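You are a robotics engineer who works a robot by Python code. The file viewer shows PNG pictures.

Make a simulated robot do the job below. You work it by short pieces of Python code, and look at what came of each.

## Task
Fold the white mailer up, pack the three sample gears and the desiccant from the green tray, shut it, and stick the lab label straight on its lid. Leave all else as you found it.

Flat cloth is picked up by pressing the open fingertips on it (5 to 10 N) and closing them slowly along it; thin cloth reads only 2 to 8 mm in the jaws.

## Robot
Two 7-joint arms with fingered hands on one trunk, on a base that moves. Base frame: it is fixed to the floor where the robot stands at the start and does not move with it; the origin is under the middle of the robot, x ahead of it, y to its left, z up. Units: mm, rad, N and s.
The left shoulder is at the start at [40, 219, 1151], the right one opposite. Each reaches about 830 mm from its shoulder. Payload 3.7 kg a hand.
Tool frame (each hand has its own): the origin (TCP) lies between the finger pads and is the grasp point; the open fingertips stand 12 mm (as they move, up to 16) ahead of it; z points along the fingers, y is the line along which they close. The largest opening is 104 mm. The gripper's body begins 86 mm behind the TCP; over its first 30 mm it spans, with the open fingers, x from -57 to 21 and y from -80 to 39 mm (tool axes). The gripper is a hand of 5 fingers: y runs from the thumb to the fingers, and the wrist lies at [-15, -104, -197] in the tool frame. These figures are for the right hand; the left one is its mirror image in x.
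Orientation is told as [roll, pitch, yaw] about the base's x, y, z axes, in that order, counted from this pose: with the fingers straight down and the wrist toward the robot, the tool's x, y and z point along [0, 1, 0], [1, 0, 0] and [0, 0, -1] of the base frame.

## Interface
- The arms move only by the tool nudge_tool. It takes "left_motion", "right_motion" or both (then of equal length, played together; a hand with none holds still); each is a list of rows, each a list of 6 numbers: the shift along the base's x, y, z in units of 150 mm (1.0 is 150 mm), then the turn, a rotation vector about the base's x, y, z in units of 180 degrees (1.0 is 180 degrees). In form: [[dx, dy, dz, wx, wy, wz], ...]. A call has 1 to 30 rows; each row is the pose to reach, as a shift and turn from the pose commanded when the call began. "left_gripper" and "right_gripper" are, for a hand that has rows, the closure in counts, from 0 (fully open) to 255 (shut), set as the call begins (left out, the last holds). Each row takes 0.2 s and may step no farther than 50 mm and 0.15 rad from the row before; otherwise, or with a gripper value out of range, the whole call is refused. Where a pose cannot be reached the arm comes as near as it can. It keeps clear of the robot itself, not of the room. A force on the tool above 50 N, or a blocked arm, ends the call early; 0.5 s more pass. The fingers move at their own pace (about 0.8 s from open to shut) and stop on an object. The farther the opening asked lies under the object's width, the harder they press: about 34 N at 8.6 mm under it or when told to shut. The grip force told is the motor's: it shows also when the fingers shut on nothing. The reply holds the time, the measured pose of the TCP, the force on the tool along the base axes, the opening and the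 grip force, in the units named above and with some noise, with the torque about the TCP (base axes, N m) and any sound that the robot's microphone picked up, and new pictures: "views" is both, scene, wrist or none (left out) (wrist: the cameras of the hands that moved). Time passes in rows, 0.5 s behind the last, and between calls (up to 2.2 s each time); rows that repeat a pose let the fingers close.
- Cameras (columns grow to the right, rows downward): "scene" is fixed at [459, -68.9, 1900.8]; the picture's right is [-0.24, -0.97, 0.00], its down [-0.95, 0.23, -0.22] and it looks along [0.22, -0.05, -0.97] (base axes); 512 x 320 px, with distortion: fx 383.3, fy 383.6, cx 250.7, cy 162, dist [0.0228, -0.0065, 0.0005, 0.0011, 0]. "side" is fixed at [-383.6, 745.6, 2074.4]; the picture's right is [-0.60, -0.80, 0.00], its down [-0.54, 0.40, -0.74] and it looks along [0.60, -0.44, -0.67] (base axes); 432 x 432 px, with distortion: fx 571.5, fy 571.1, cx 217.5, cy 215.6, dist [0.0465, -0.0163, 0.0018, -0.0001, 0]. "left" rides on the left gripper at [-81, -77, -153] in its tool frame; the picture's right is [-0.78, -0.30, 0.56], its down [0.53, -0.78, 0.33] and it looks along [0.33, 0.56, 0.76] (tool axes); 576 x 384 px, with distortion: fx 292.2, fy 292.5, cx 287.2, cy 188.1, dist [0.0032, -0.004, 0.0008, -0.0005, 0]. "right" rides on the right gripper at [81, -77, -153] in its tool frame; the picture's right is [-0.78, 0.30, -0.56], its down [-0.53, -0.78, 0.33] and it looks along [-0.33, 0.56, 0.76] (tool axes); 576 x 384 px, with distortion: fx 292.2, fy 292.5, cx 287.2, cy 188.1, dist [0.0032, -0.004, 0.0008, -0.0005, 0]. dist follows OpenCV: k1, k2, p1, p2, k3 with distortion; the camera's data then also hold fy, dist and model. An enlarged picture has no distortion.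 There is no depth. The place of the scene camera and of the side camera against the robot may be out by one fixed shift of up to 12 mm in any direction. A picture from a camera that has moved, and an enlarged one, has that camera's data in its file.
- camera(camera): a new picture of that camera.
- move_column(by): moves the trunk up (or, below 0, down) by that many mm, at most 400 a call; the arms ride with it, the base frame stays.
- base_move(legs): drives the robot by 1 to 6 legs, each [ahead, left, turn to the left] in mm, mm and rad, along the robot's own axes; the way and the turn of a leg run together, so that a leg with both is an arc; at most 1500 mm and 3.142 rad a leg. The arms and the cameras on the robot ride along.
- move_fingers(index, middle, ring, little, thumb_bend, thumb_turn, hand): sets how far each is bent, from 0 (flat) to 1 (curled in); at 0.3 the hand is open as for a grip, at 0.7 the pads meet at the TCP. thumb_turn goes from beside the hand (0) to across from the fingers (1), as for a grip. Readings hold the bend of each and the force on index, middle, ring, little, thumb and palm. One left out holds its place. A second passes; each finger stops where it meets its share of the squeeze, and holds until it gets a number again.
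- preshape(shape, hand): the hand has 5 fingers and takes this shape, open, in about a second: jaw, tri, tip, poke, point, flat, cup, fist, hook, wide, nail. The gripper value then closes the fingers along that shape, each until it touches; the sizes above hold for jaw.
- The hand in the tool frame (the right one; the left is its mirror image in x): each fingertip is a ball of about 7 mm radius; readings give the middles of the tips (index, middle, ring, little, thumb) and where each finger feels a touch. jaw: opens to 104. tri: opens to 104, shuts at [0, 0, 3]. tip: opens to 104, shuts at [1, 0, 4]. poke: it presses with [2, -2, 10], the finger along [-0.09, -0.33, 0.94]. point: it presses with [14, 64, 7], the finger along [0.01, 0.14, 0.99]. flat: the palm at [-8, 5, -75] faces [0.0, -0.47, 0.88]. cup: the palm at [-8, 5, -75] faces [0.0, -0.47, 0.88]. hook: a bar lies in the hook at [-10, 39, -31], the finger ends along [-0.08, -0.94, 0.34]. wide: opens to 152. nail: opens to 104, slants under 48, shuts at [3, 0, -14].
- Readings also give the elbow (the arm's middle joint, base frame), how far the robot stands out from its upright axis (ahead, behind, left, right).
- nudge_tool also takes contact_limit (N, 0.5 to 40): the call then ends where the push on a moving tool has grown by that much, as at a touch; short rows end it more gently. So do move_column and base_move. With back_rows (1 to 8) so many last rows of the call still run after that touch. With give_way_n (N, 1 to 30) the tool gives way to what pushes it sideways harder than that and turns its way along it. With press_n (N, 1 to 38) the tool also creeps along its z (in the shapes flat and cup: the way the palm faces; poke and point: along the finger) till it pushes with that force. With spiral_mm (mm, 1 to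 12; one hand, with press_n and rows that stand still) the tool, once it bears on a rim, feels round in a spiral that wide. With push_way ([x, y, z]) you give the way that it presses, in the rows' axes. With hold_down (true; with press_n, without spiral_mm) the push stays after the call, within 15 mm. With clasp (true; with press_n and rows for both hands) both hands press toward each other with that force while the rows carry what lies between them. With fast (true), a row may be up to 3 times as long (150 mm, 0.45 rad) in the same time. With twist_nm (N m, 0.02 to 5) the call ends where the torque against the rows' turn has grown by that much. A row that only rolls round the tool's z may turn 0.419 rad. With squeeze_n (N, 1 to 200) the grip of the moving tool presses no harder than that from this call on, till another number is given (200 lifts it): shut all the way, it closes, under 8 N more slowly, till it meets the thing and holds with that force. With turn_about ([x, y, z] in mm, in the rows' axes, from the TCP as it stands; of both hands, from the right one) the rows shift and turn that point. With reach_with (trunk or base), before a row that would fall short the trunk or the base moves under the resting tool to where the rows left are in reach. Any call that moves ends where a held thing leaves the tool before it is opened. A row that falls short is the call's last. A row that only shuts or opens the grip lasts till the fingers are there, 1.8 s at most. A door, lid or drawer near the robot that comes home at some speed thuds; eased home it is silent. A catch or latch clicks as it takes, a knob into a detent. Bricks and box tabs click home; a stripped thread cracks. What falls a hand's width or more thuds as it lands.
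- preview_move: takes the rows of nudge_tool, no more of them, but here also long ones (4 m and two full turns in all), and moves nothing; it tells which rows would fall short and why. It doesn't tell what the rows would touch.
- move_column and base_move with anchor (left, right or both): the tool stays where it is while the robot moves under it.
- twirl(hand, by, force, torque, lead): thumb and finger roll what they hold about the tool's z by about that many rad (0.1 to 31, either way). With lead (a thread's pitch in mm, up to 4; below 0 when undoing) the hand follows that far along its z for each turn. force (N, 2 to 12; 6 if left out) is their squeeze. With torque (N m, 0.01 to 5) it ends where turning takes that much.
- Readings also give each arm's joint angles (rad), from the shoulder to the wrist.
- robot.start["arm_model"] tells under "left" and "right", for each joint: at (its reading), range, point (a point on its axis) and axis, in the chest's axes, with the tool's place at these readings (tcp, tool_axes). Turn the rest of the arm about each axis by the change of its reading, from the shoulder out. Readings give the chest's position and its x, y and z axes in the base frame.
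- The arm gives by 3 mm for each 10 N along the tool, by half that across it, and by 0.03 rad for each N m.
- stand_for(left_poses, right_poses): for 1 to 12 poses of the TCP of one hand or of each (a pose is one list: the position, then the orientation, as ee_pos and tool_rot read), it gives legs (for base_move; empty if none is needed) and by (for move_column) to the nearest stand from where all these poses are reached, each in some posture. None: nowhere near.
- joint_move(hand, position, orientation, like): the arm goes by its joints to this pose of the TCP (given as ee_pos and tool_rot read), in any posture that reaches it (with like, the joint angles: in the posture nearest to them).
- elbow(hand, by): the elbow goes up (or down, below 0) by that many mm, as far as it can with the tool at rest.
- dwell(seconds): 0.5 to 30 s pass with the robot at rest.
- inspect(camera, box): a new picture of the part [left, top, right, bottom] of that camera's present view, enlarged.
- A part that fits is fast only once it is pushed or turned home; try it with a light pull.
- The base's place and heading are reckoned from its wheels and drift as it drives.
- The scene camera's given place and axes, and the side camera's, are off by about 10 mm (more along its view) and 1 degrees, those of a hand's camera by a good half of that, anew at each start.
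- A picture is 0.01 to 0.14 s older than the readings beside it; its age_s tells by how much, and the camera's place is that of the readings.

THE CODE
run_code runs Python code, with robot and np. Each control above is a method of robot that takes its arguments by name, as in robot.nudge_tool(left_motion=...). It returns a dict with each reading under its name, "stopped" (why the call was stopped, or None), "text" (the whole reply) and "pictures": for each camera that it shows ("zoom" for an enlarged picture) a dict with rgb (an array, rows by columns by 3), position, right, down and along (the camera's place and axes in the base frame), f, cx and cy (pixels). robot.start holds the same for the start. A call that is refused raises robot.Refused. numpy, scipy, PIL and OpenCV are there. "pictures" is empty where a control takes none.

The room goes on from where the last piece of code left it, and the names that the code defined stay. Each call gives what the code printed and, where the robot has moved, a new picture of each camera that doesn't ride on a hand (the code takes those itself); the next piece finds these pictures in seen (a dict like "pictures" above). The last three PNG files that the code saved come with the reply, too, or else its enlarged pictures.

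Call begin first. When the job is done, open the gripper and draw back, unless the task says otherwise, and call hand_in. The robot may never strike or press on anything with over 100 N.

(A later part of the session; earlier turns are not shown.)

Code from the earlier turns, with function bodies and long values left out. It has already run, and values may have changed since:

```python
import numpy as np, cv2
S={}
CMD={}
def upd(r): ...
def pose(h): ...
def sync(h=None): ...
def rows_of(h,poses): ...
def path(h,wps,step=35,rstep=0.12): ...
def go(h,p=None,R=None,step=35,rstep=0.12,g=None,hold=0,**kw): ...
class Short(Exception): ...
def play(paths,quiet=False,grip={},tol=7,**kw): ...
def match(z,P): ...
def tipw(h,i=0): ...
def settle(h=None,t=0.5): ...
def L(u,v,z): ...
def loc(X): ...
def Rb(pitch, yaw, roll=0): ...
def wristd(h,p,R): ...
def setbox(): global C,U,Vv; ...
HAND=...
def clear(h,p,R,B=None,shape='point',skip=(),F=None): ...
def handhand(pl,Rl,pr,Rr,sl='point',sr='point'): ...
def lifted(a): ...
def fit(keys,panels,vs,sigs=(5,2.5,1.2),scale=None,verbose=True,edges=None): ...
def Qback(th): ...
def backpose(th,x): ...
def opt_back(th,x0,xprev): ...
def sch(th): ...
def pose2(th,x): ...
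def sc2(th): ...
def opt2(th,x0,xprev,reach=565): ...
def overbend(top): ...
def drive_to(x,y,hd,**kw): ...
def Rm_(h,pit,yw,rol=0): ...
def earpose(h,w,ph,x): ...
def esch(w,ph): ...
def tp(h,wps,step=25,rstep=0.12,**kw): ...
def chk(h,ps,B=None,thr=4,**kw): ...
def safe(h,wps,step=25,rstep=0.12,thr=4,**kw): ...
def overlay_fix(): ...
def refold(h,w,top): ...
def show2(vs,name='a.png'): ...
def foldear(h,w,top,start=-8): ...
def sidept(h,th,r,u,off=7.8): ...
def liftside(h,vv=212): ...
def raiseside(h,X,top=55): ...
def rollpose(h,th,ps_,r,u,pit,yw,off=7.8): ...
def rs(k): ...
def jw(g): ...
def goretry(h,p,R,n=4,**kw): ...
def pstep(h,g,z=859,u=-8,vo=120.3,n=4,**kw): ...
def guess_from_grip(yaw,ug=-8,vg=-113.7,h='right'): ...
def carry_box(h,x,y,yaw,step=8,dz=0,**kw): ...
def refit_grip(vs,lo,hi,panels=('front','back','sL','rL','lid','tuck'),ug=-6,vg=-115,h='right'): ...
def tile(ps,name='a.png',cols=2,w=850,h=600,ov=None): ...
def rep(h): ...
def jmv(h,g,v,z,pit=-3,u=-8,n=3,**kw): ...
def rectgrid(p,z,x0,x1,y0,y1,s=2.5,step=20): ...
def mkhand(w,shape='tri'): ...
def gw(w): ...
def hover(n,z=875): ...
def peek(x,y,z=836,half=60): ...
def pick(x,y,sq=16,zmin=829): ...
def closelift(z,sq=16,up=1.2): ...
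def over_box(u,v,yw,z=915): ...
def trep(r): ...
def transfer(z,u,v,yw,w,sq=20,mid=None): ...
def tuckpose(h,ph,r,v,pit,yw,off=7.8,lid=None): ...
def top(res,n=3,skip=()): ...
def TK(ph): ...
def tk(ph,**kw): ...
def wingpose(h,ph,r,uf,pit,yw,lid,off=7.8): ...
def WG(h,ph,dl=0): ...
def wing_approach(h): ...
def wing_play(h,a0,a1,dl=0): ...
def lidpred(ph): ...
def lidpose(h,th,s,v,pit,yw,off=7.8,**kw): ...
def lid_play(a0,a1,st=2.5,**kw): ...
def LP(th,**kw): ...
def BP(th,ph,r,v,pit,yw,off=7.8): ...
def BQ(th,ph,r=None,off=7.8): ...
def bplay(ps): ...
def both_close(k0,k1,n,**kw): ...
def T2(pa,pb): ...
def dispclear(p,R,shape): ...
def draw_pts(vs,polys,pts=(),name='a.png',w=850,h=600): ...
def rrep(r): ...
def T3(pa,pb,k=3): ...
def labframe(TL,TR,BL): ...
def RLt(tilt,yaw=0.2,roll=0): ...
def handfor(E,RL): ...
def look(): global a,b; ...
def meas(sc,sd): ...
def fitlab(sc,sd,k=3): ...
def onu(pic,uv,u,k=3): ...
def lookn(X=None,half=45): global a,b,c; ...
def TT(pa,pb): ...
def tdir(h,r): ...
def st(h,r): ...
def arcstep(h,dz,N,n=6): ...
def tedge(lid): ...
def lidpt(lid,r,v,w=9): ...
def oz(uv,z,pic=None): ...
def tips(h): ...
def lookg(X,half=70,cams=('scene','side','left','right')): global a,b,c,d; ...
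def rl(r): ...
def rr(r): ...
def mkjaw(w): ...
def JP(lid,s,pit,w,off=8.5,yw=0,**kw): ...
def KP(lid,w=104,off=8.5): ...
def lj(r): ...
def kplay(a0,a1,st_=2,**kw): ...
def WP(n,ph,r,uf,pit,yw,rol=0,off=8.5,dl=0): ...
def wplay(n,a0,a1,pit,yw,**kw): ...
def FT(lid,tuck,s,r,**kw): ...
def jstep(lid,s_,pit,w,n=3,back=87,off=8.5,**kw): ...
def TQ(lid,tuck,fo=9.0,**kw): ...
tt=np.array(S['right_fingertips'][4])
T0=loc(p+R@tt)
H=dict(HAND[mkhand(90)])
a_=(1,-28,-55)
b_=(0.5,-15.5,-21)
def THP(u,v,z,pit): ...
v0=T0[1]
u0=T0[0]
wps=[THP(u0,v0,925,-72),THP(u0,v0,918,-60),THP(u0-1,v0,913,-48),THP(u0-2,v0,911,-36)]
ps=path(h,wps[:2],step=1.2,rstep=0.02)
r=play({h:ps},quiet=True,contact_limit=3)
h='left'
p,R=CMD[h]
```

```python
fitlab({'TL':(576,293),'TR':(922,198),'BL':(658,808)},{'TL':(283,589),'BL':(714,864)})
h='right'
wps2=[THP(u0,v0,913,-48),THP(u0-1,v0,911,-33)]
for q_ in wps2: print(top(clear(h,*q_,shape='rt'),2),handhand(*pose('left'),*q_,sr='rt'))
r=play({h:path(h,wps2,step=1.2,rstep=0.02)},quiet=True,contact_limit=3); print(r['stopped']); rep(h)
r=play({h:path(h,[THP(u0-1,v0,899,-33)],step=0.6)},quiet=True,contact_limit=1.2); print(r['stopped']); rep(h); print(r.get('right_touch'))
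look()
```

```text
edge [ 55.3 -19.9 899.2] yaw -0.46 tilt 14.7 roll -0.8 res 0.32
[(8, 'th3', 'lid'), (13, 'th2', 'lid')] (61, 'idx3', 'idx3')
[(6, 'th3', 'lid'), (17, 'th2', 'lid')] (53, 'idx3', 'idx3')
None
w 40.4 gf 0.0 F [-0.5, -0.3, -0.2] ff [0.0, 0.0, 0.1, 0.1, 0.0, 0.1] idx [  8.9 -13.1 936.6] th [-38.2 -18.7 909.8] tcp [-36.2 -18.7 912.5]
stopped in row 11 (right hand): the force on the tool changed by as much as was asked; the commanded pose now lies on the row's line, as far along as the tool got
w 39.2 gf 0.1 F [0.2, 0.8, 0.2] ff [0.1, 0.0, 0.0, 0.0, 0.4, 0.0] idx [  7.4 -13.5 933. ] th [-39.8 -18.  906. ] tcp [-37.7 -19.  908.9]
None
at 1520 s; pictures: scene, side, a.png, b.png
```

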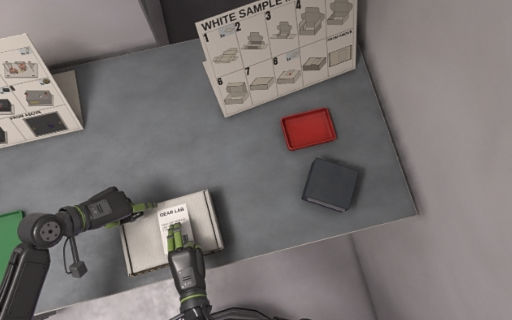

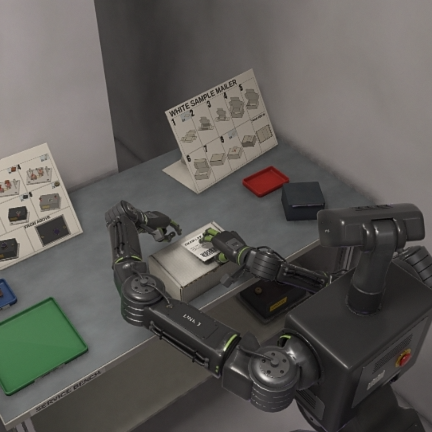

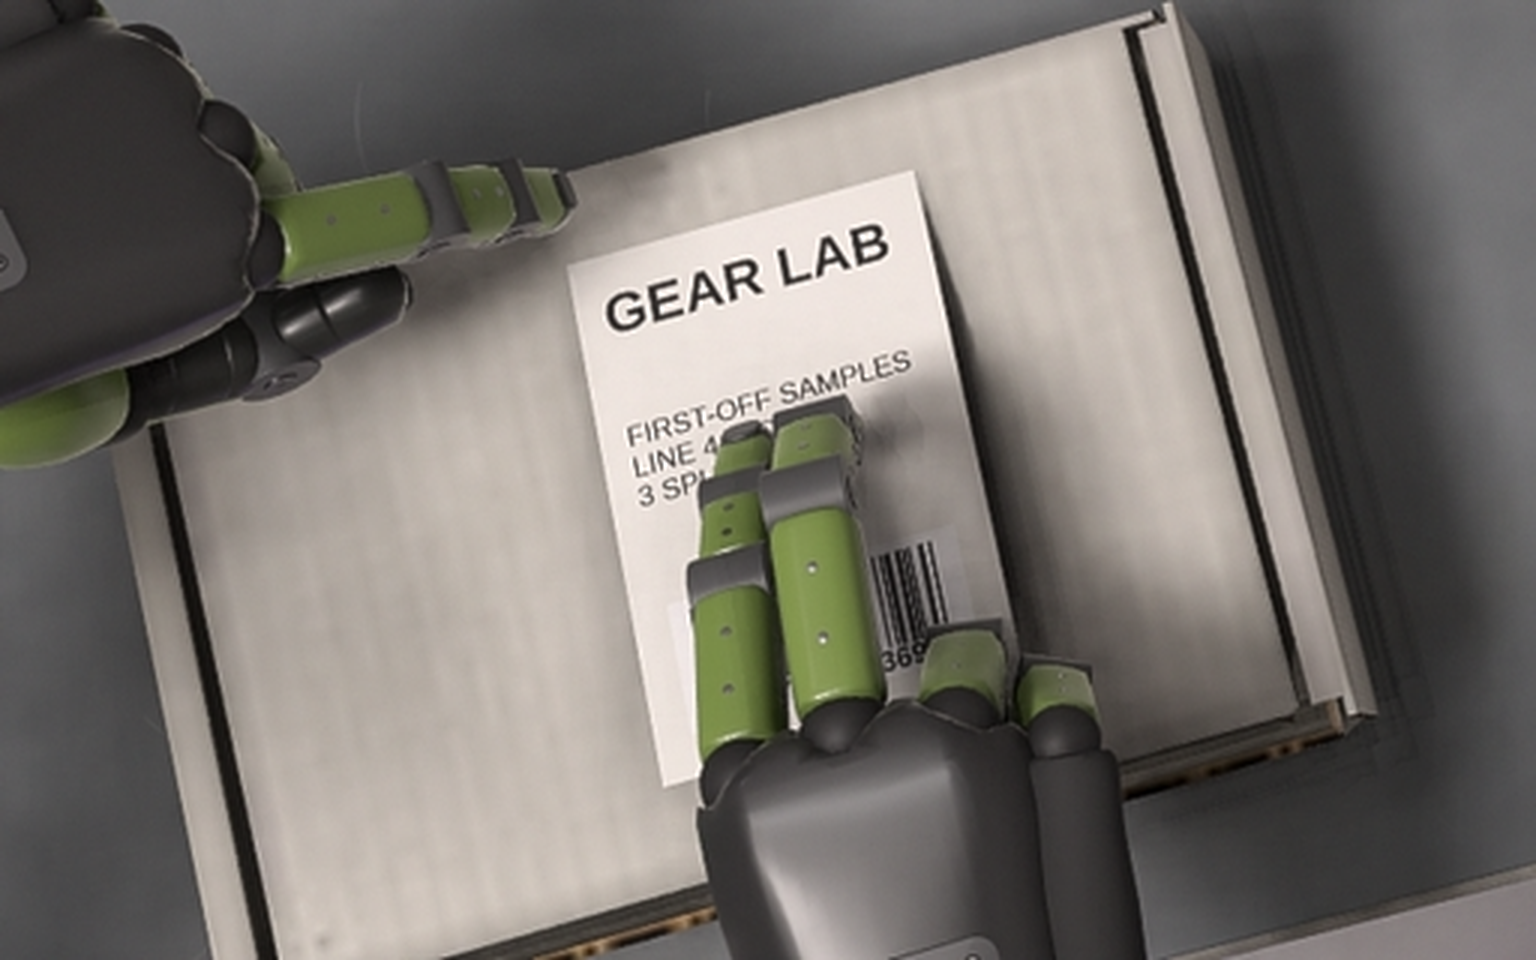

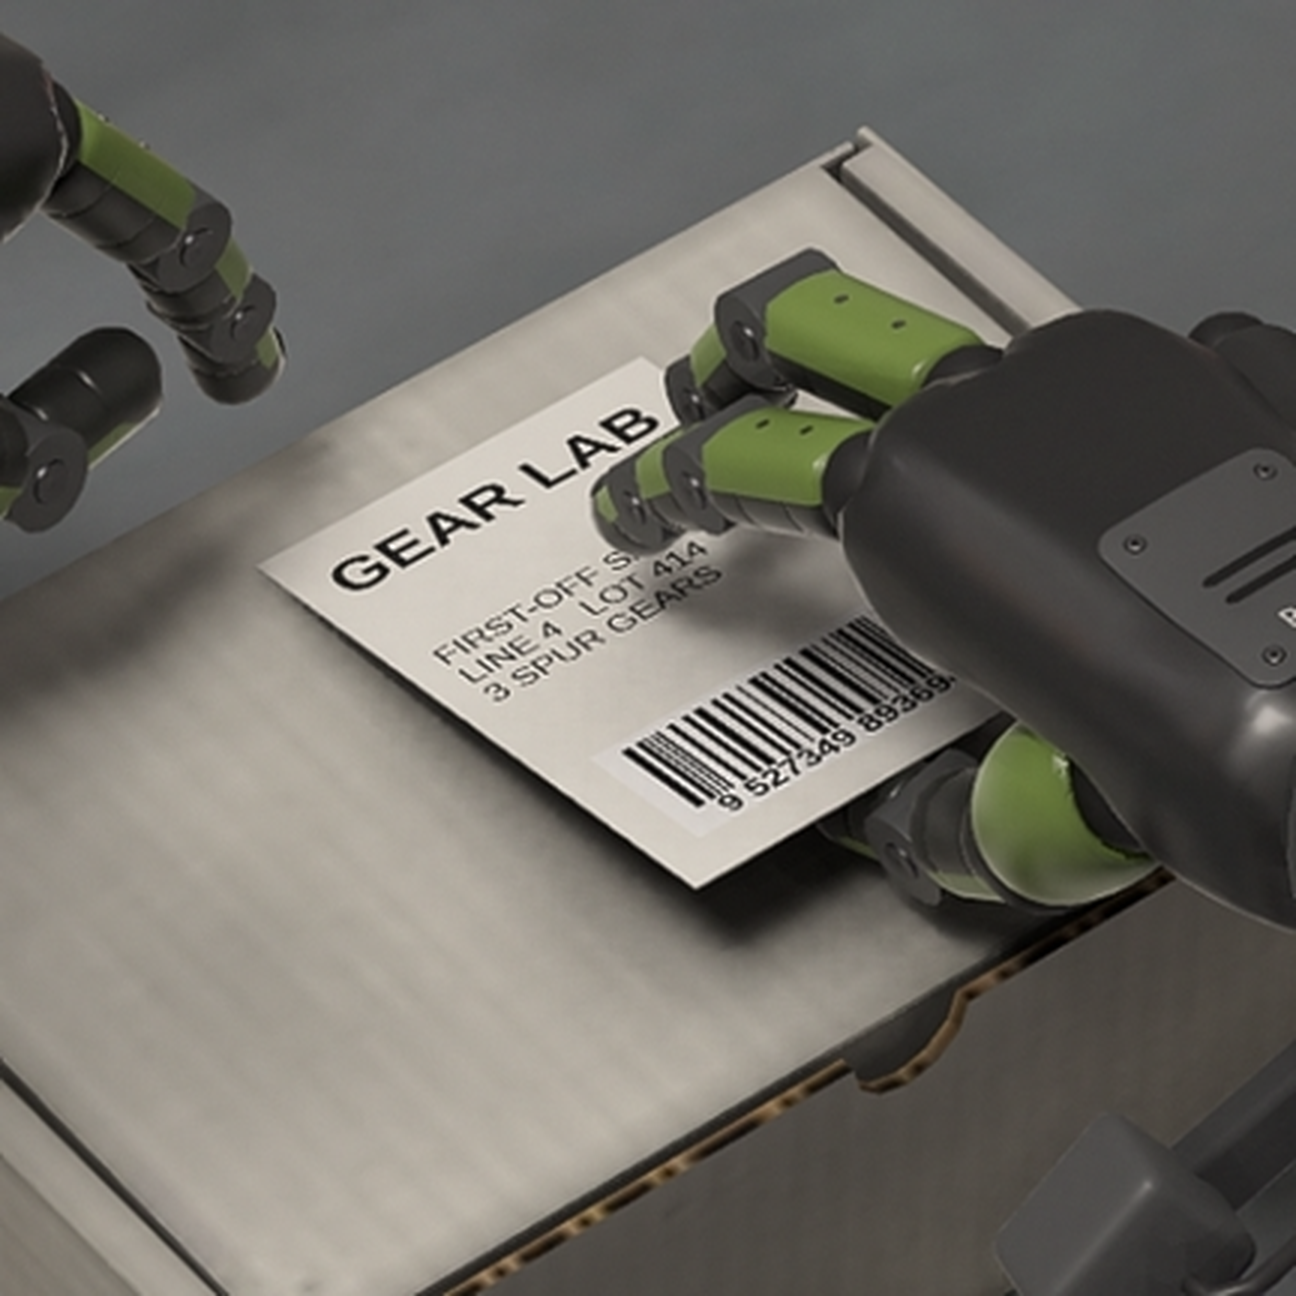

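```python
fitlab({'TL':(567,265),'TR':(913,170),'BL':(664,788)},{'TL':(257,568),'TR':(640,355),'BL':(696,889)})
h='right'; p,R=CMD[h]; print(loc(p),loc(pose(h)[0]))
r=play({h:path(h,[(p-6*U+[0,0,0.1],R)],step=0.5)},quiet=True,contact_limit=3); print(r['stopped']); rep(h)
look()
```

```text
edge [ 61.7 -19.3 899. ] yaw -0.12 tilt 10.0 roll -0.4 res 0.45
[-37.67 -19.05 908.9 ] [-37.67 -19.05 908.9 ]
None
w 39.5 gf 0.1 F [0.2, -0.7, 0.2] ff [0.0, 0.0, 0.0, 0.0, 0.3, 0.1] idx [  1.8 -14.2 933.3] th [-45.  -18.4 904.8] tcp [-43.2 -19.8 909.2]
at 1523 s; pictures: scene, side, a.png, b.png
```

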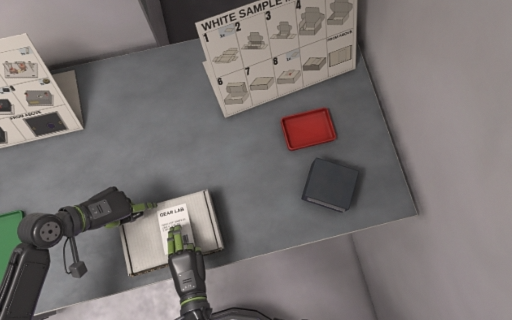

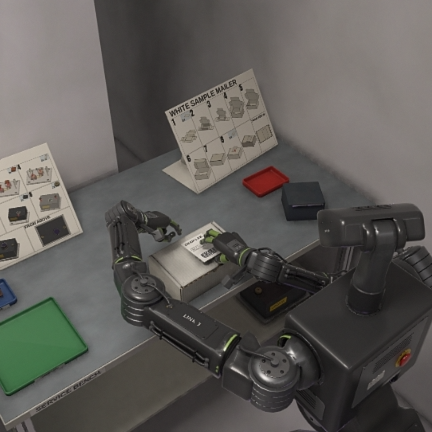

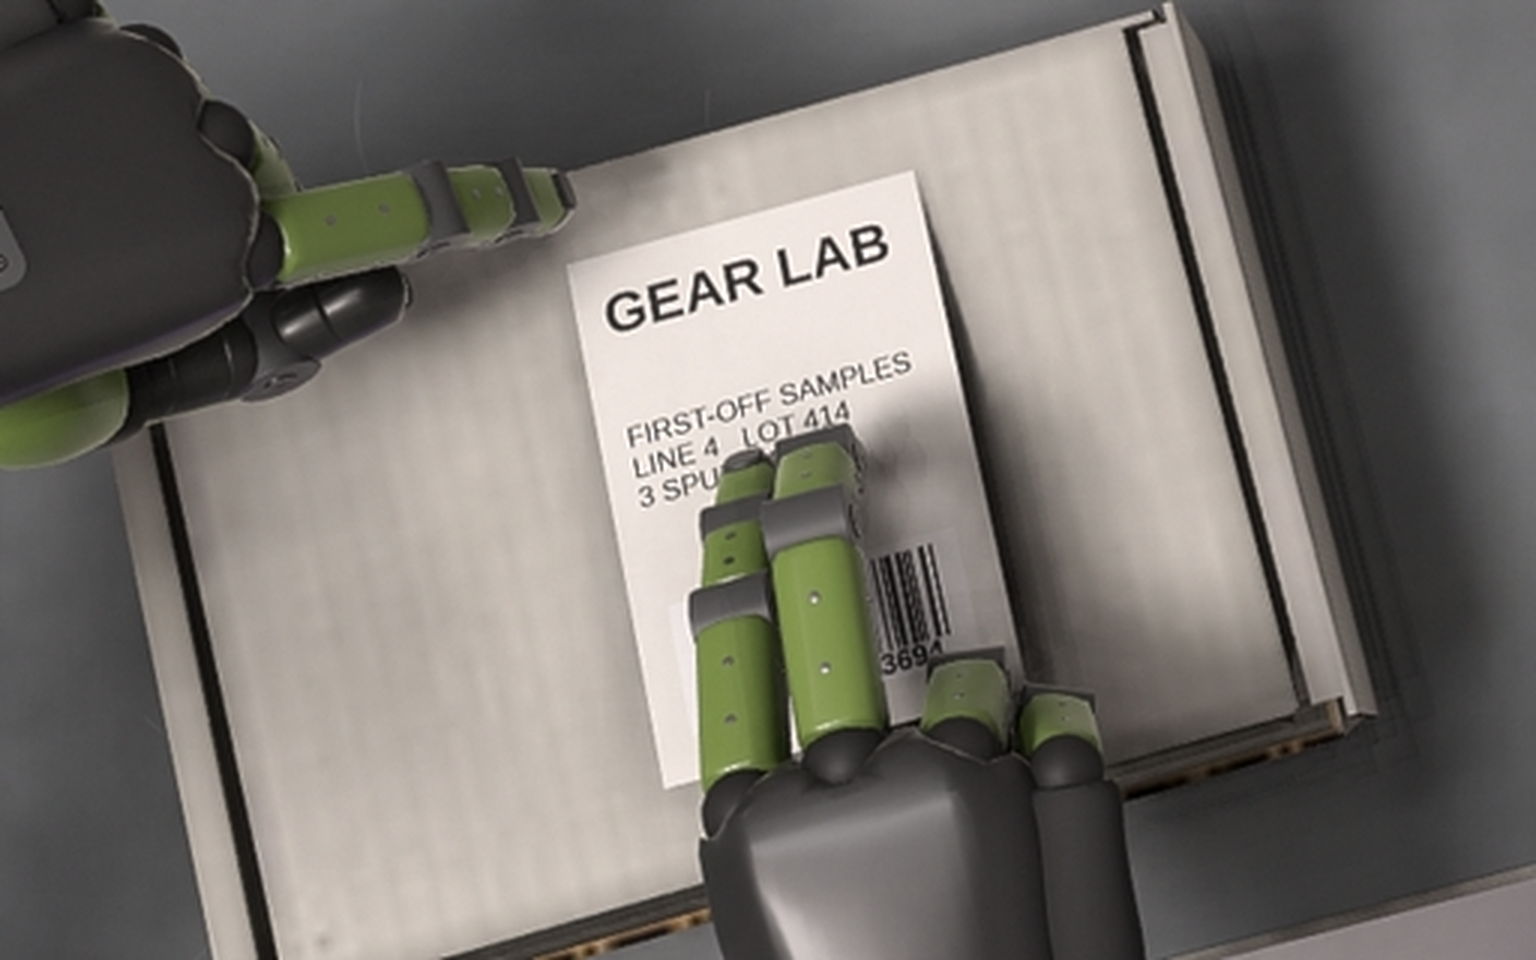

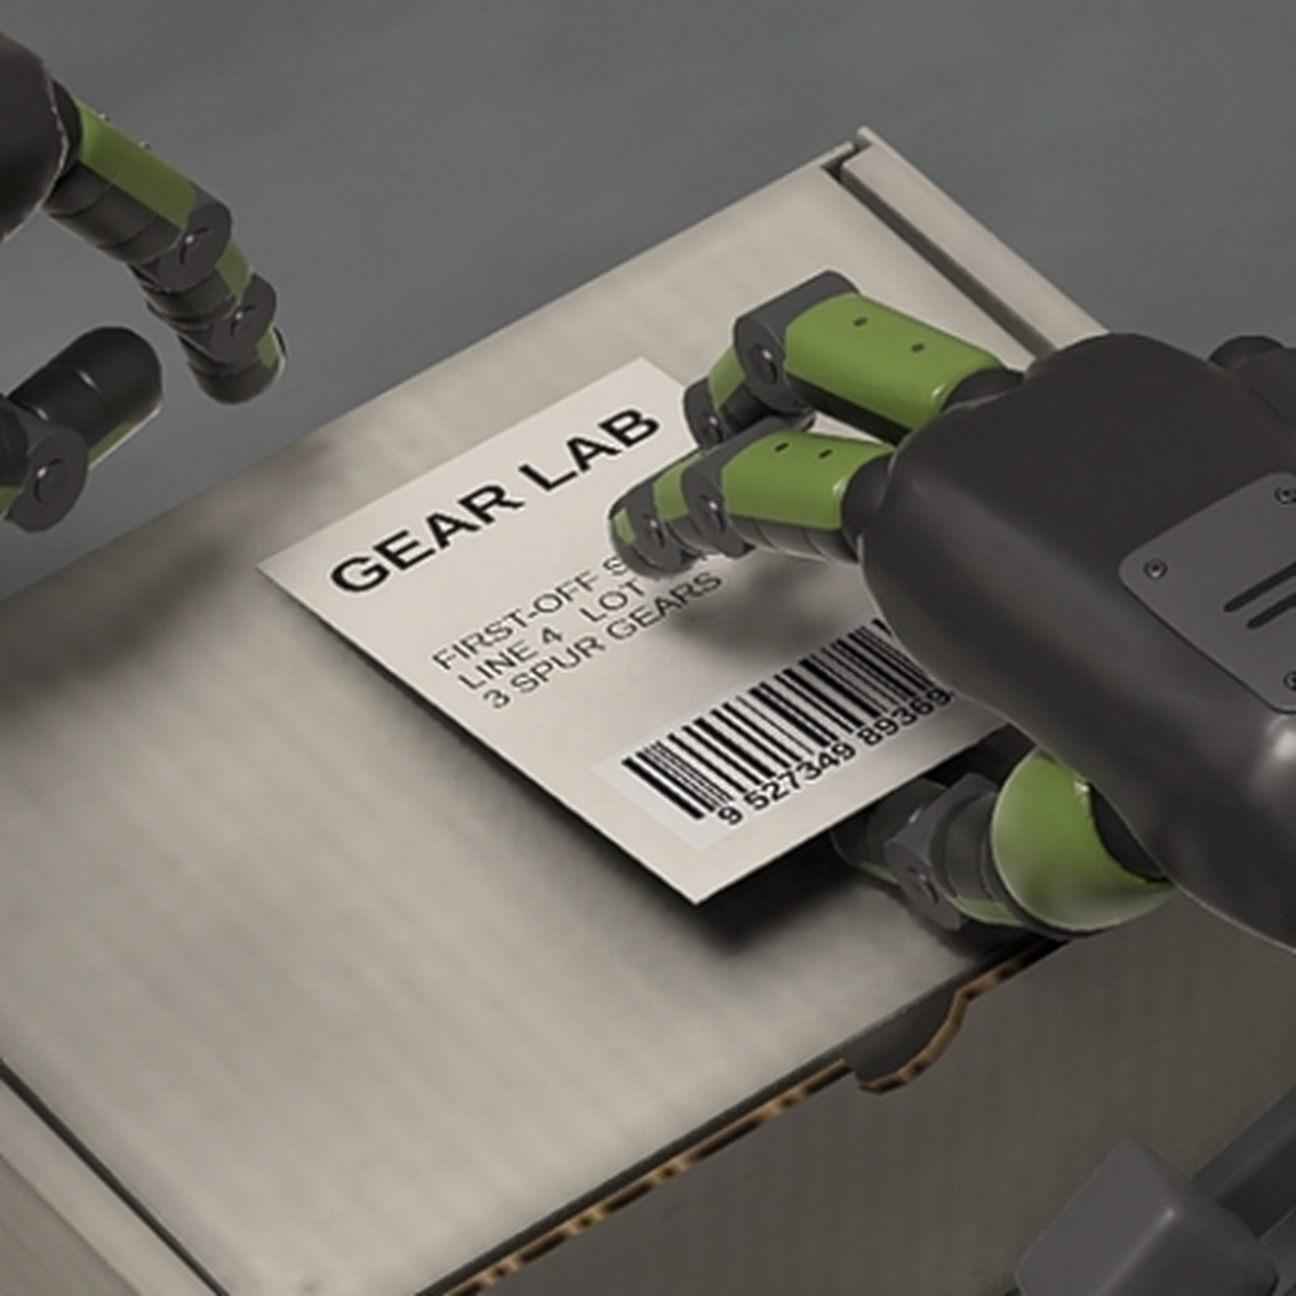

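```python
fitlab({'TL':(567,265),'TR':(913,170),'BL':(664,790)},{'TL':(257,568),'TR':(641,356),'BL':(695,904)})
h='right'; p,R=CMD[h]
r=play({h:path(h,[(p-9*U+[0,0,-0.5],R)],step=0.5)},quiet=True,contact_limit=3); print(r['stopped'],r.get('heard')); rep(h)
look()
```

```text
edge [ 61.7 -19.3 899. ] yaw -0.38 tilt 8.8 roll -0.5 res 0.53
None None
w 39.6 gf 0.3 F [-0.4, -0.7, -0.1] ff [0.0, 0.0, 0.1, 0.0, 0.1, 0.0] idx [ -5.1 -13.2 933.5] th [-52.  -17.4 905. ] tcp [-50.2 -18.8 909.4]
at 1527 s; pictures: scene, side, a.png, b.png
```

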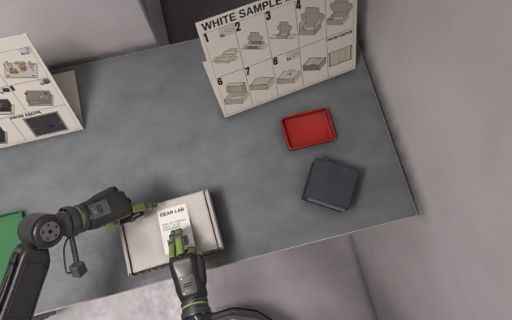

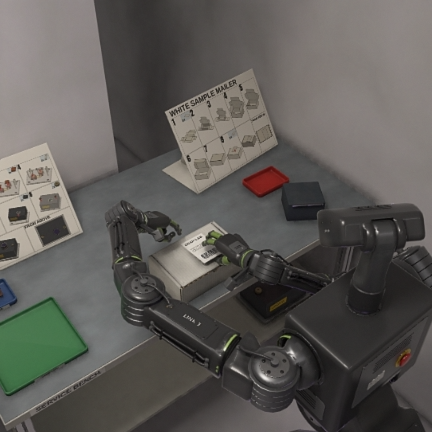

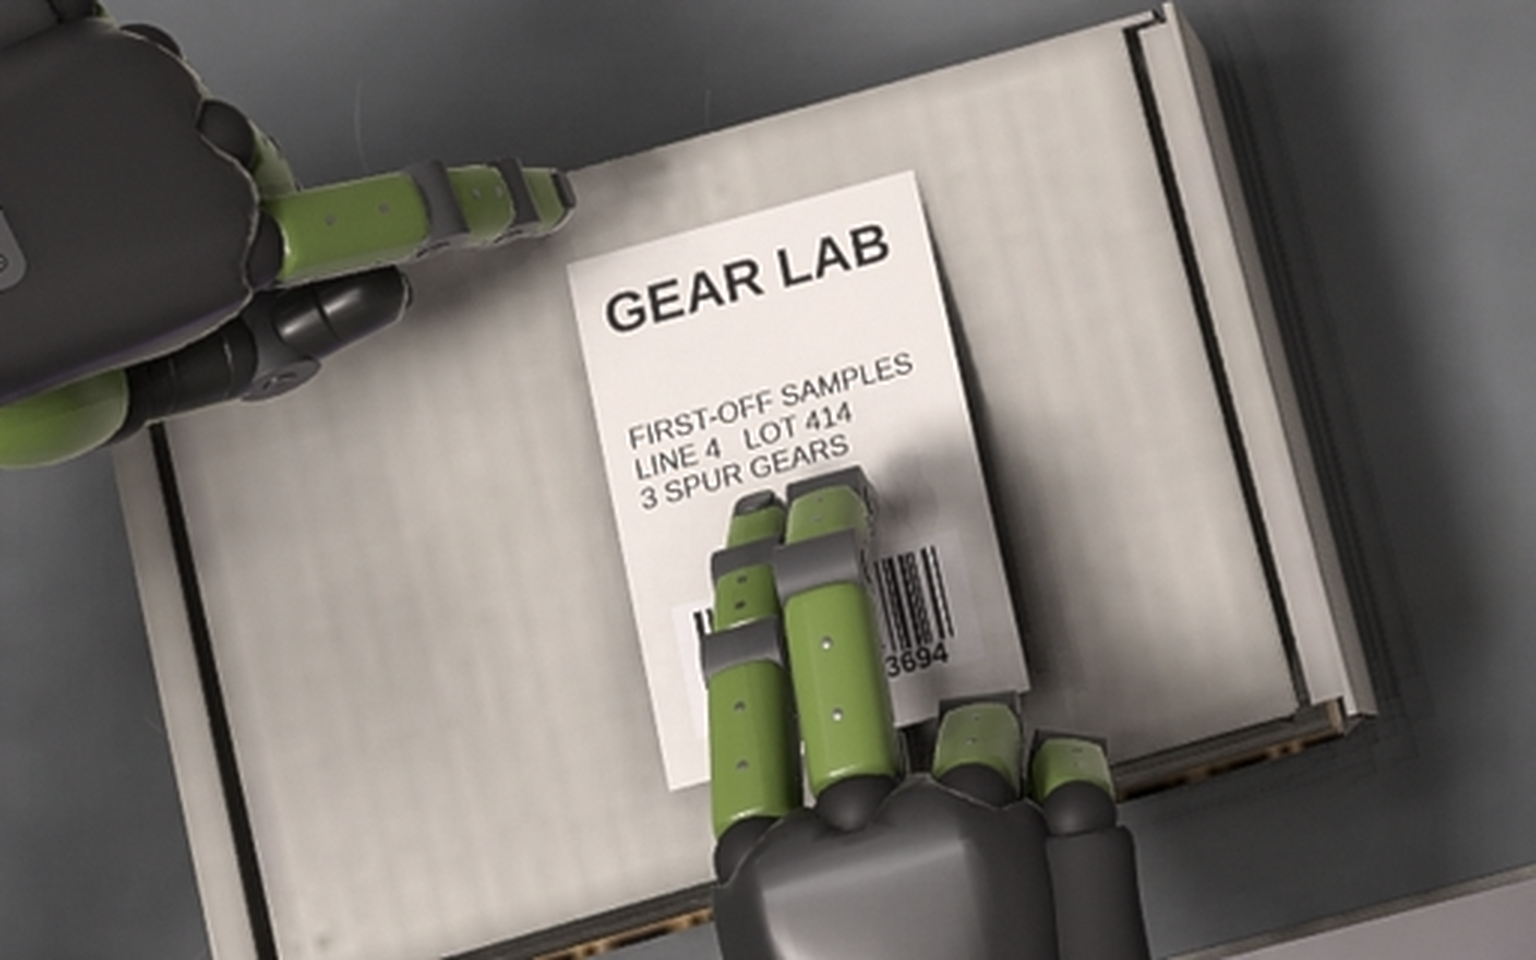

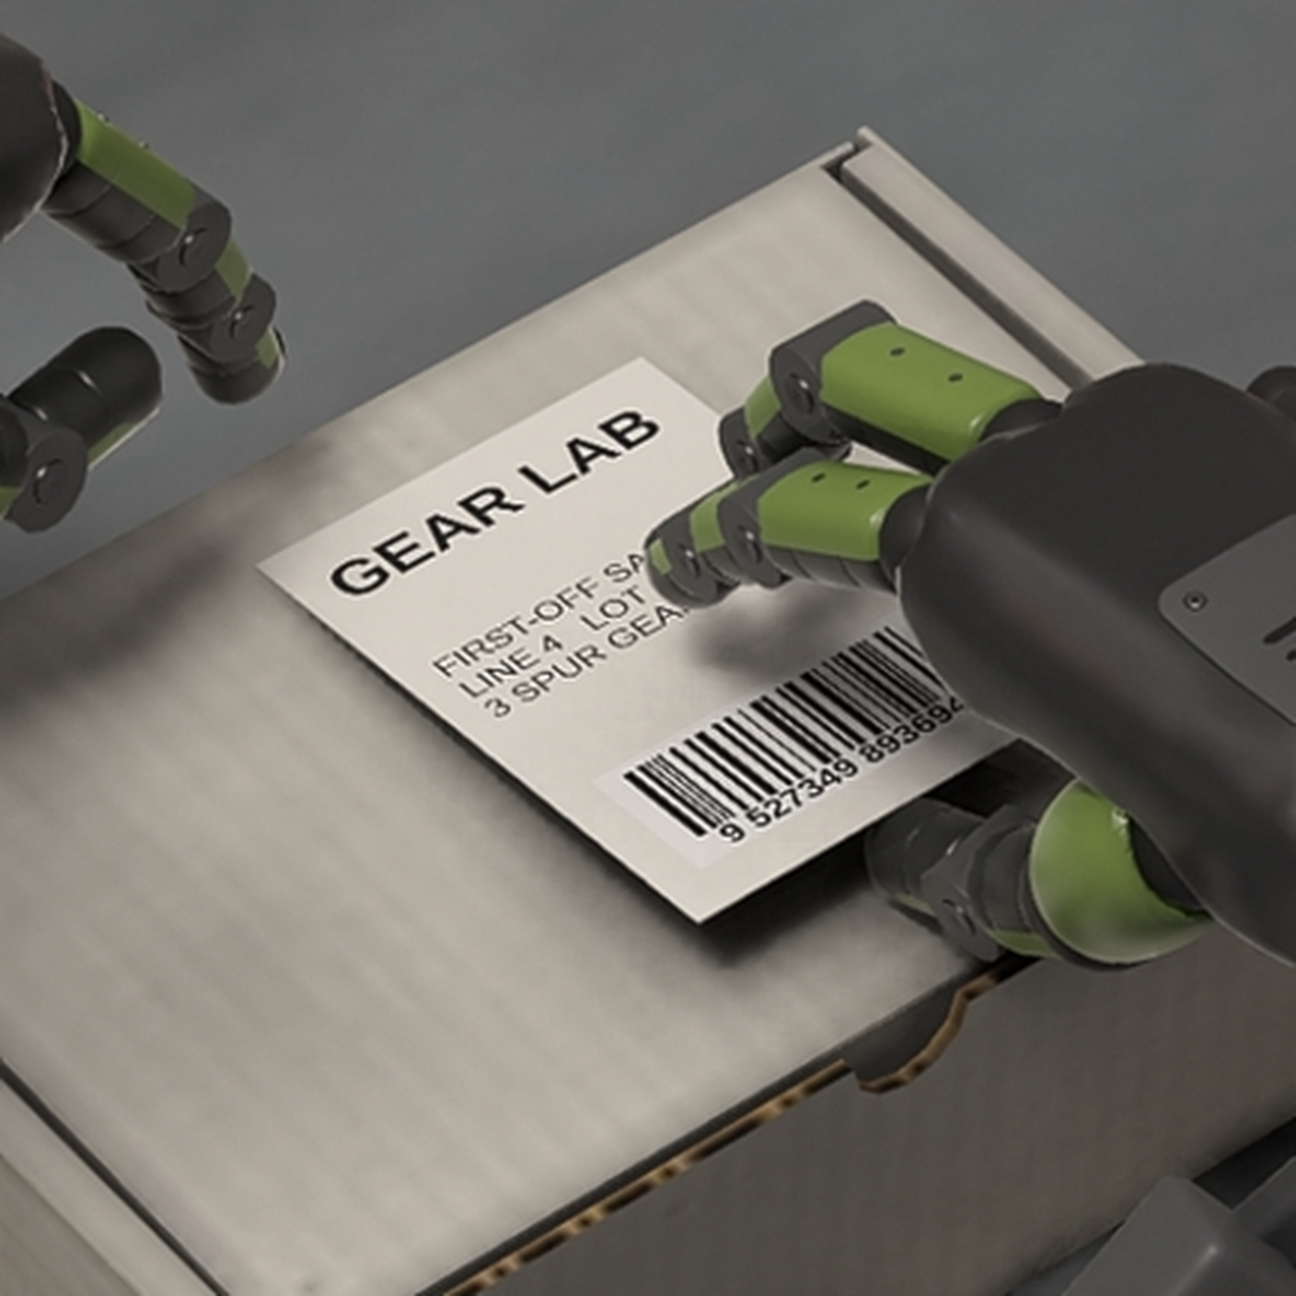

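```python
fitlab({'TL':(567,265),'TR':(913,170),'BL':(669,791),'BR':(1029,689)},{'TL':(257,568),'TR':(641,356),'BL':(698,922)})
h='right'; p,R=CMD[h]
r=play({h:path(h,[(p+[0,0,-4],R)],step=0.3)},quiet=True,contact_limit=1.0); print(r['stopped']); rep(h)
p,R=CMD[h]
r=play({h:path(h,[(p-5*U+[0,0,-0.2],R)],step=0.2)},quiet=True,contact_limit=4); print(r['stopped'],r.get('heard')); rep(h)
look()
```

```text
edge [ 61.8 -19.3 898.9] yaw -0.33 tilt 7.0 roll -0.5 res 0.53
stopped in row 6 (right hand): the force on the tool changed by as much as was asked; the commanded pose now lies on the row's line, as far along as the tool got
w 39.2 gf 0.4 F [0.4, 0.5, 0.0] ff [0.0, 0.0, 0.0, 0.1, 0.2, 0.0] idx [ -5.6 -13.7 933.1] th [-52.1 -18.4 906.5] tcp [-50.6 -19.2 909. ]
None None
w 38.8 gf 0.5 F [-0.1, -0.9, 0.4] ff [0.0, 0.1, 0.0, 0.0, 1.0, 0.0] idx [-11.7 -11.9 932.3] th [-57.8 -16.7 906.4] tcp [-56.7 -17.4 908.2]
at 1535 s; pictures: scene, side, a.png, b.png
```

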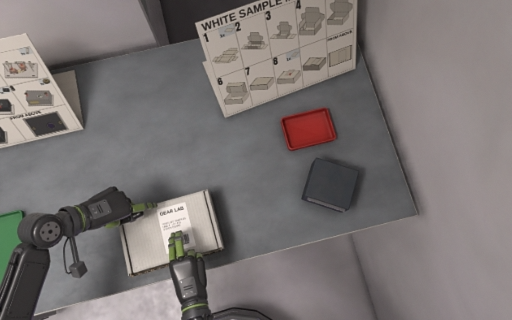

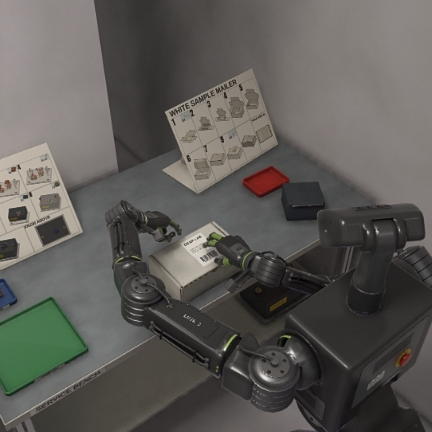

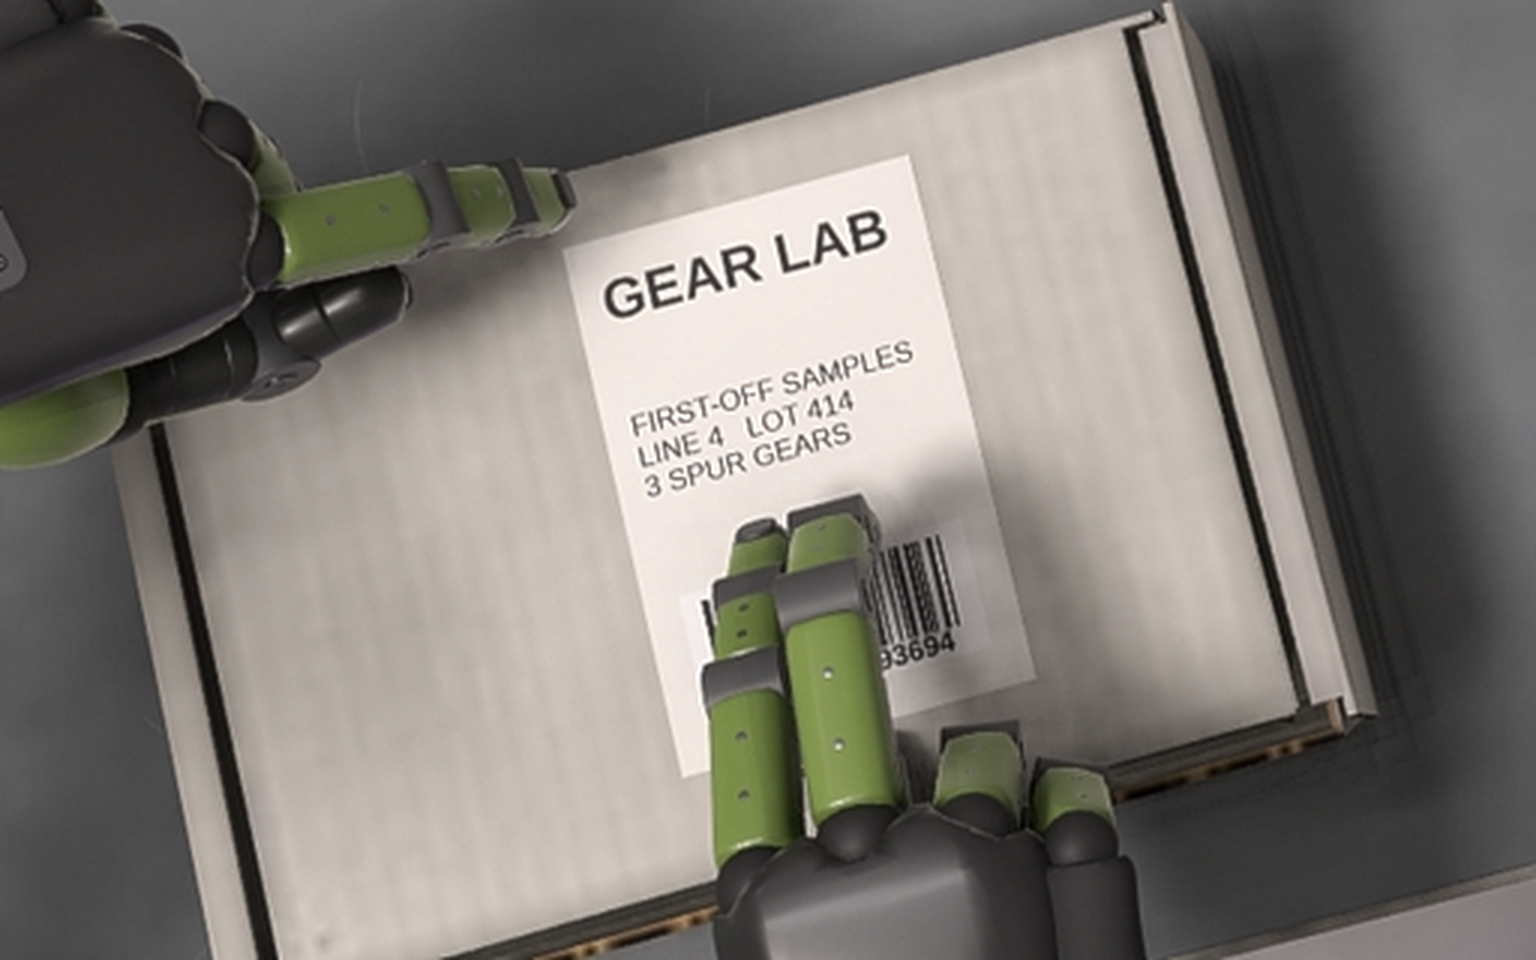

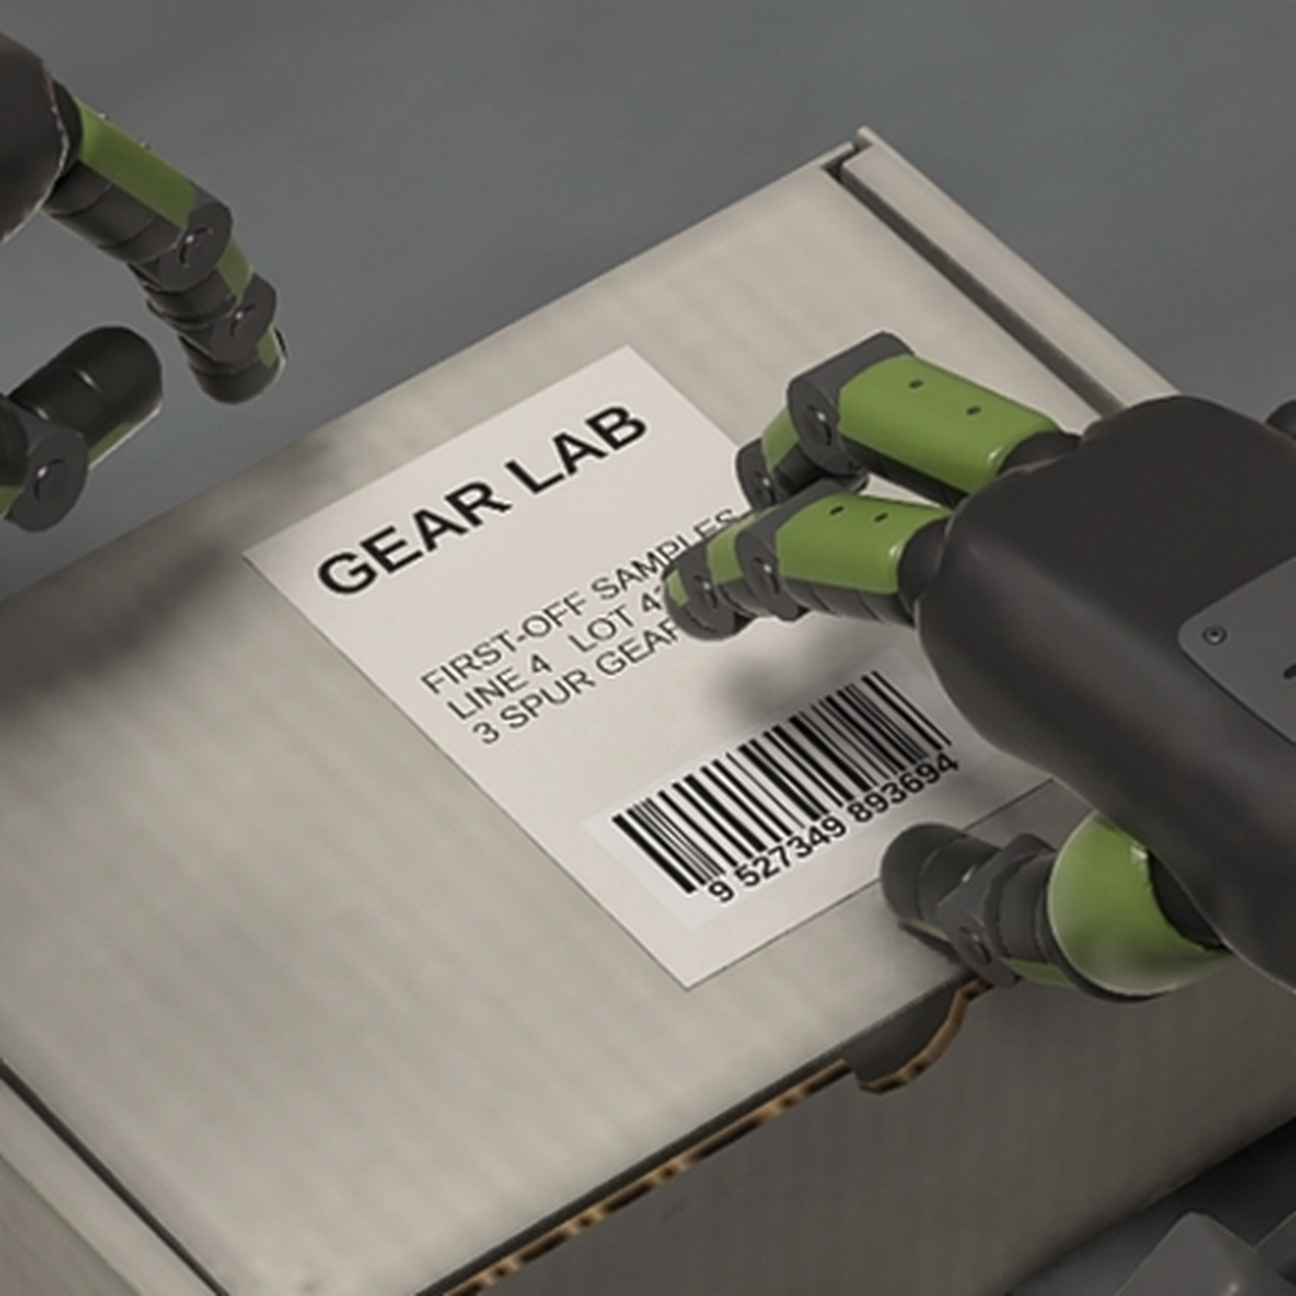

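```python
h='right'; sync(h); p,R=CMD[h]
go(h,p+[0,0,10]-2*U,R,step=1.5,quiet=True)
r=play({h:path(h,[(p+[0,0,55]-20*U,R),(L(-90,-170,985),Rb(-35,15))],step=15)},quiet=True); rep(h)
look()
```

```text
w 40.1 gf 0.0 F [0.7, -0.1, -0.6] ff [0.0, 0.0, 0.0, 0.0, 0.0, 0.1] idx [ -50.8 -153.8 1011.3] th [ -93.5 -170.4  982.2] tcp [ -92.1 -170.6  985.6]
at 1541 s; pictures: scene, side, a.png, b.png
```

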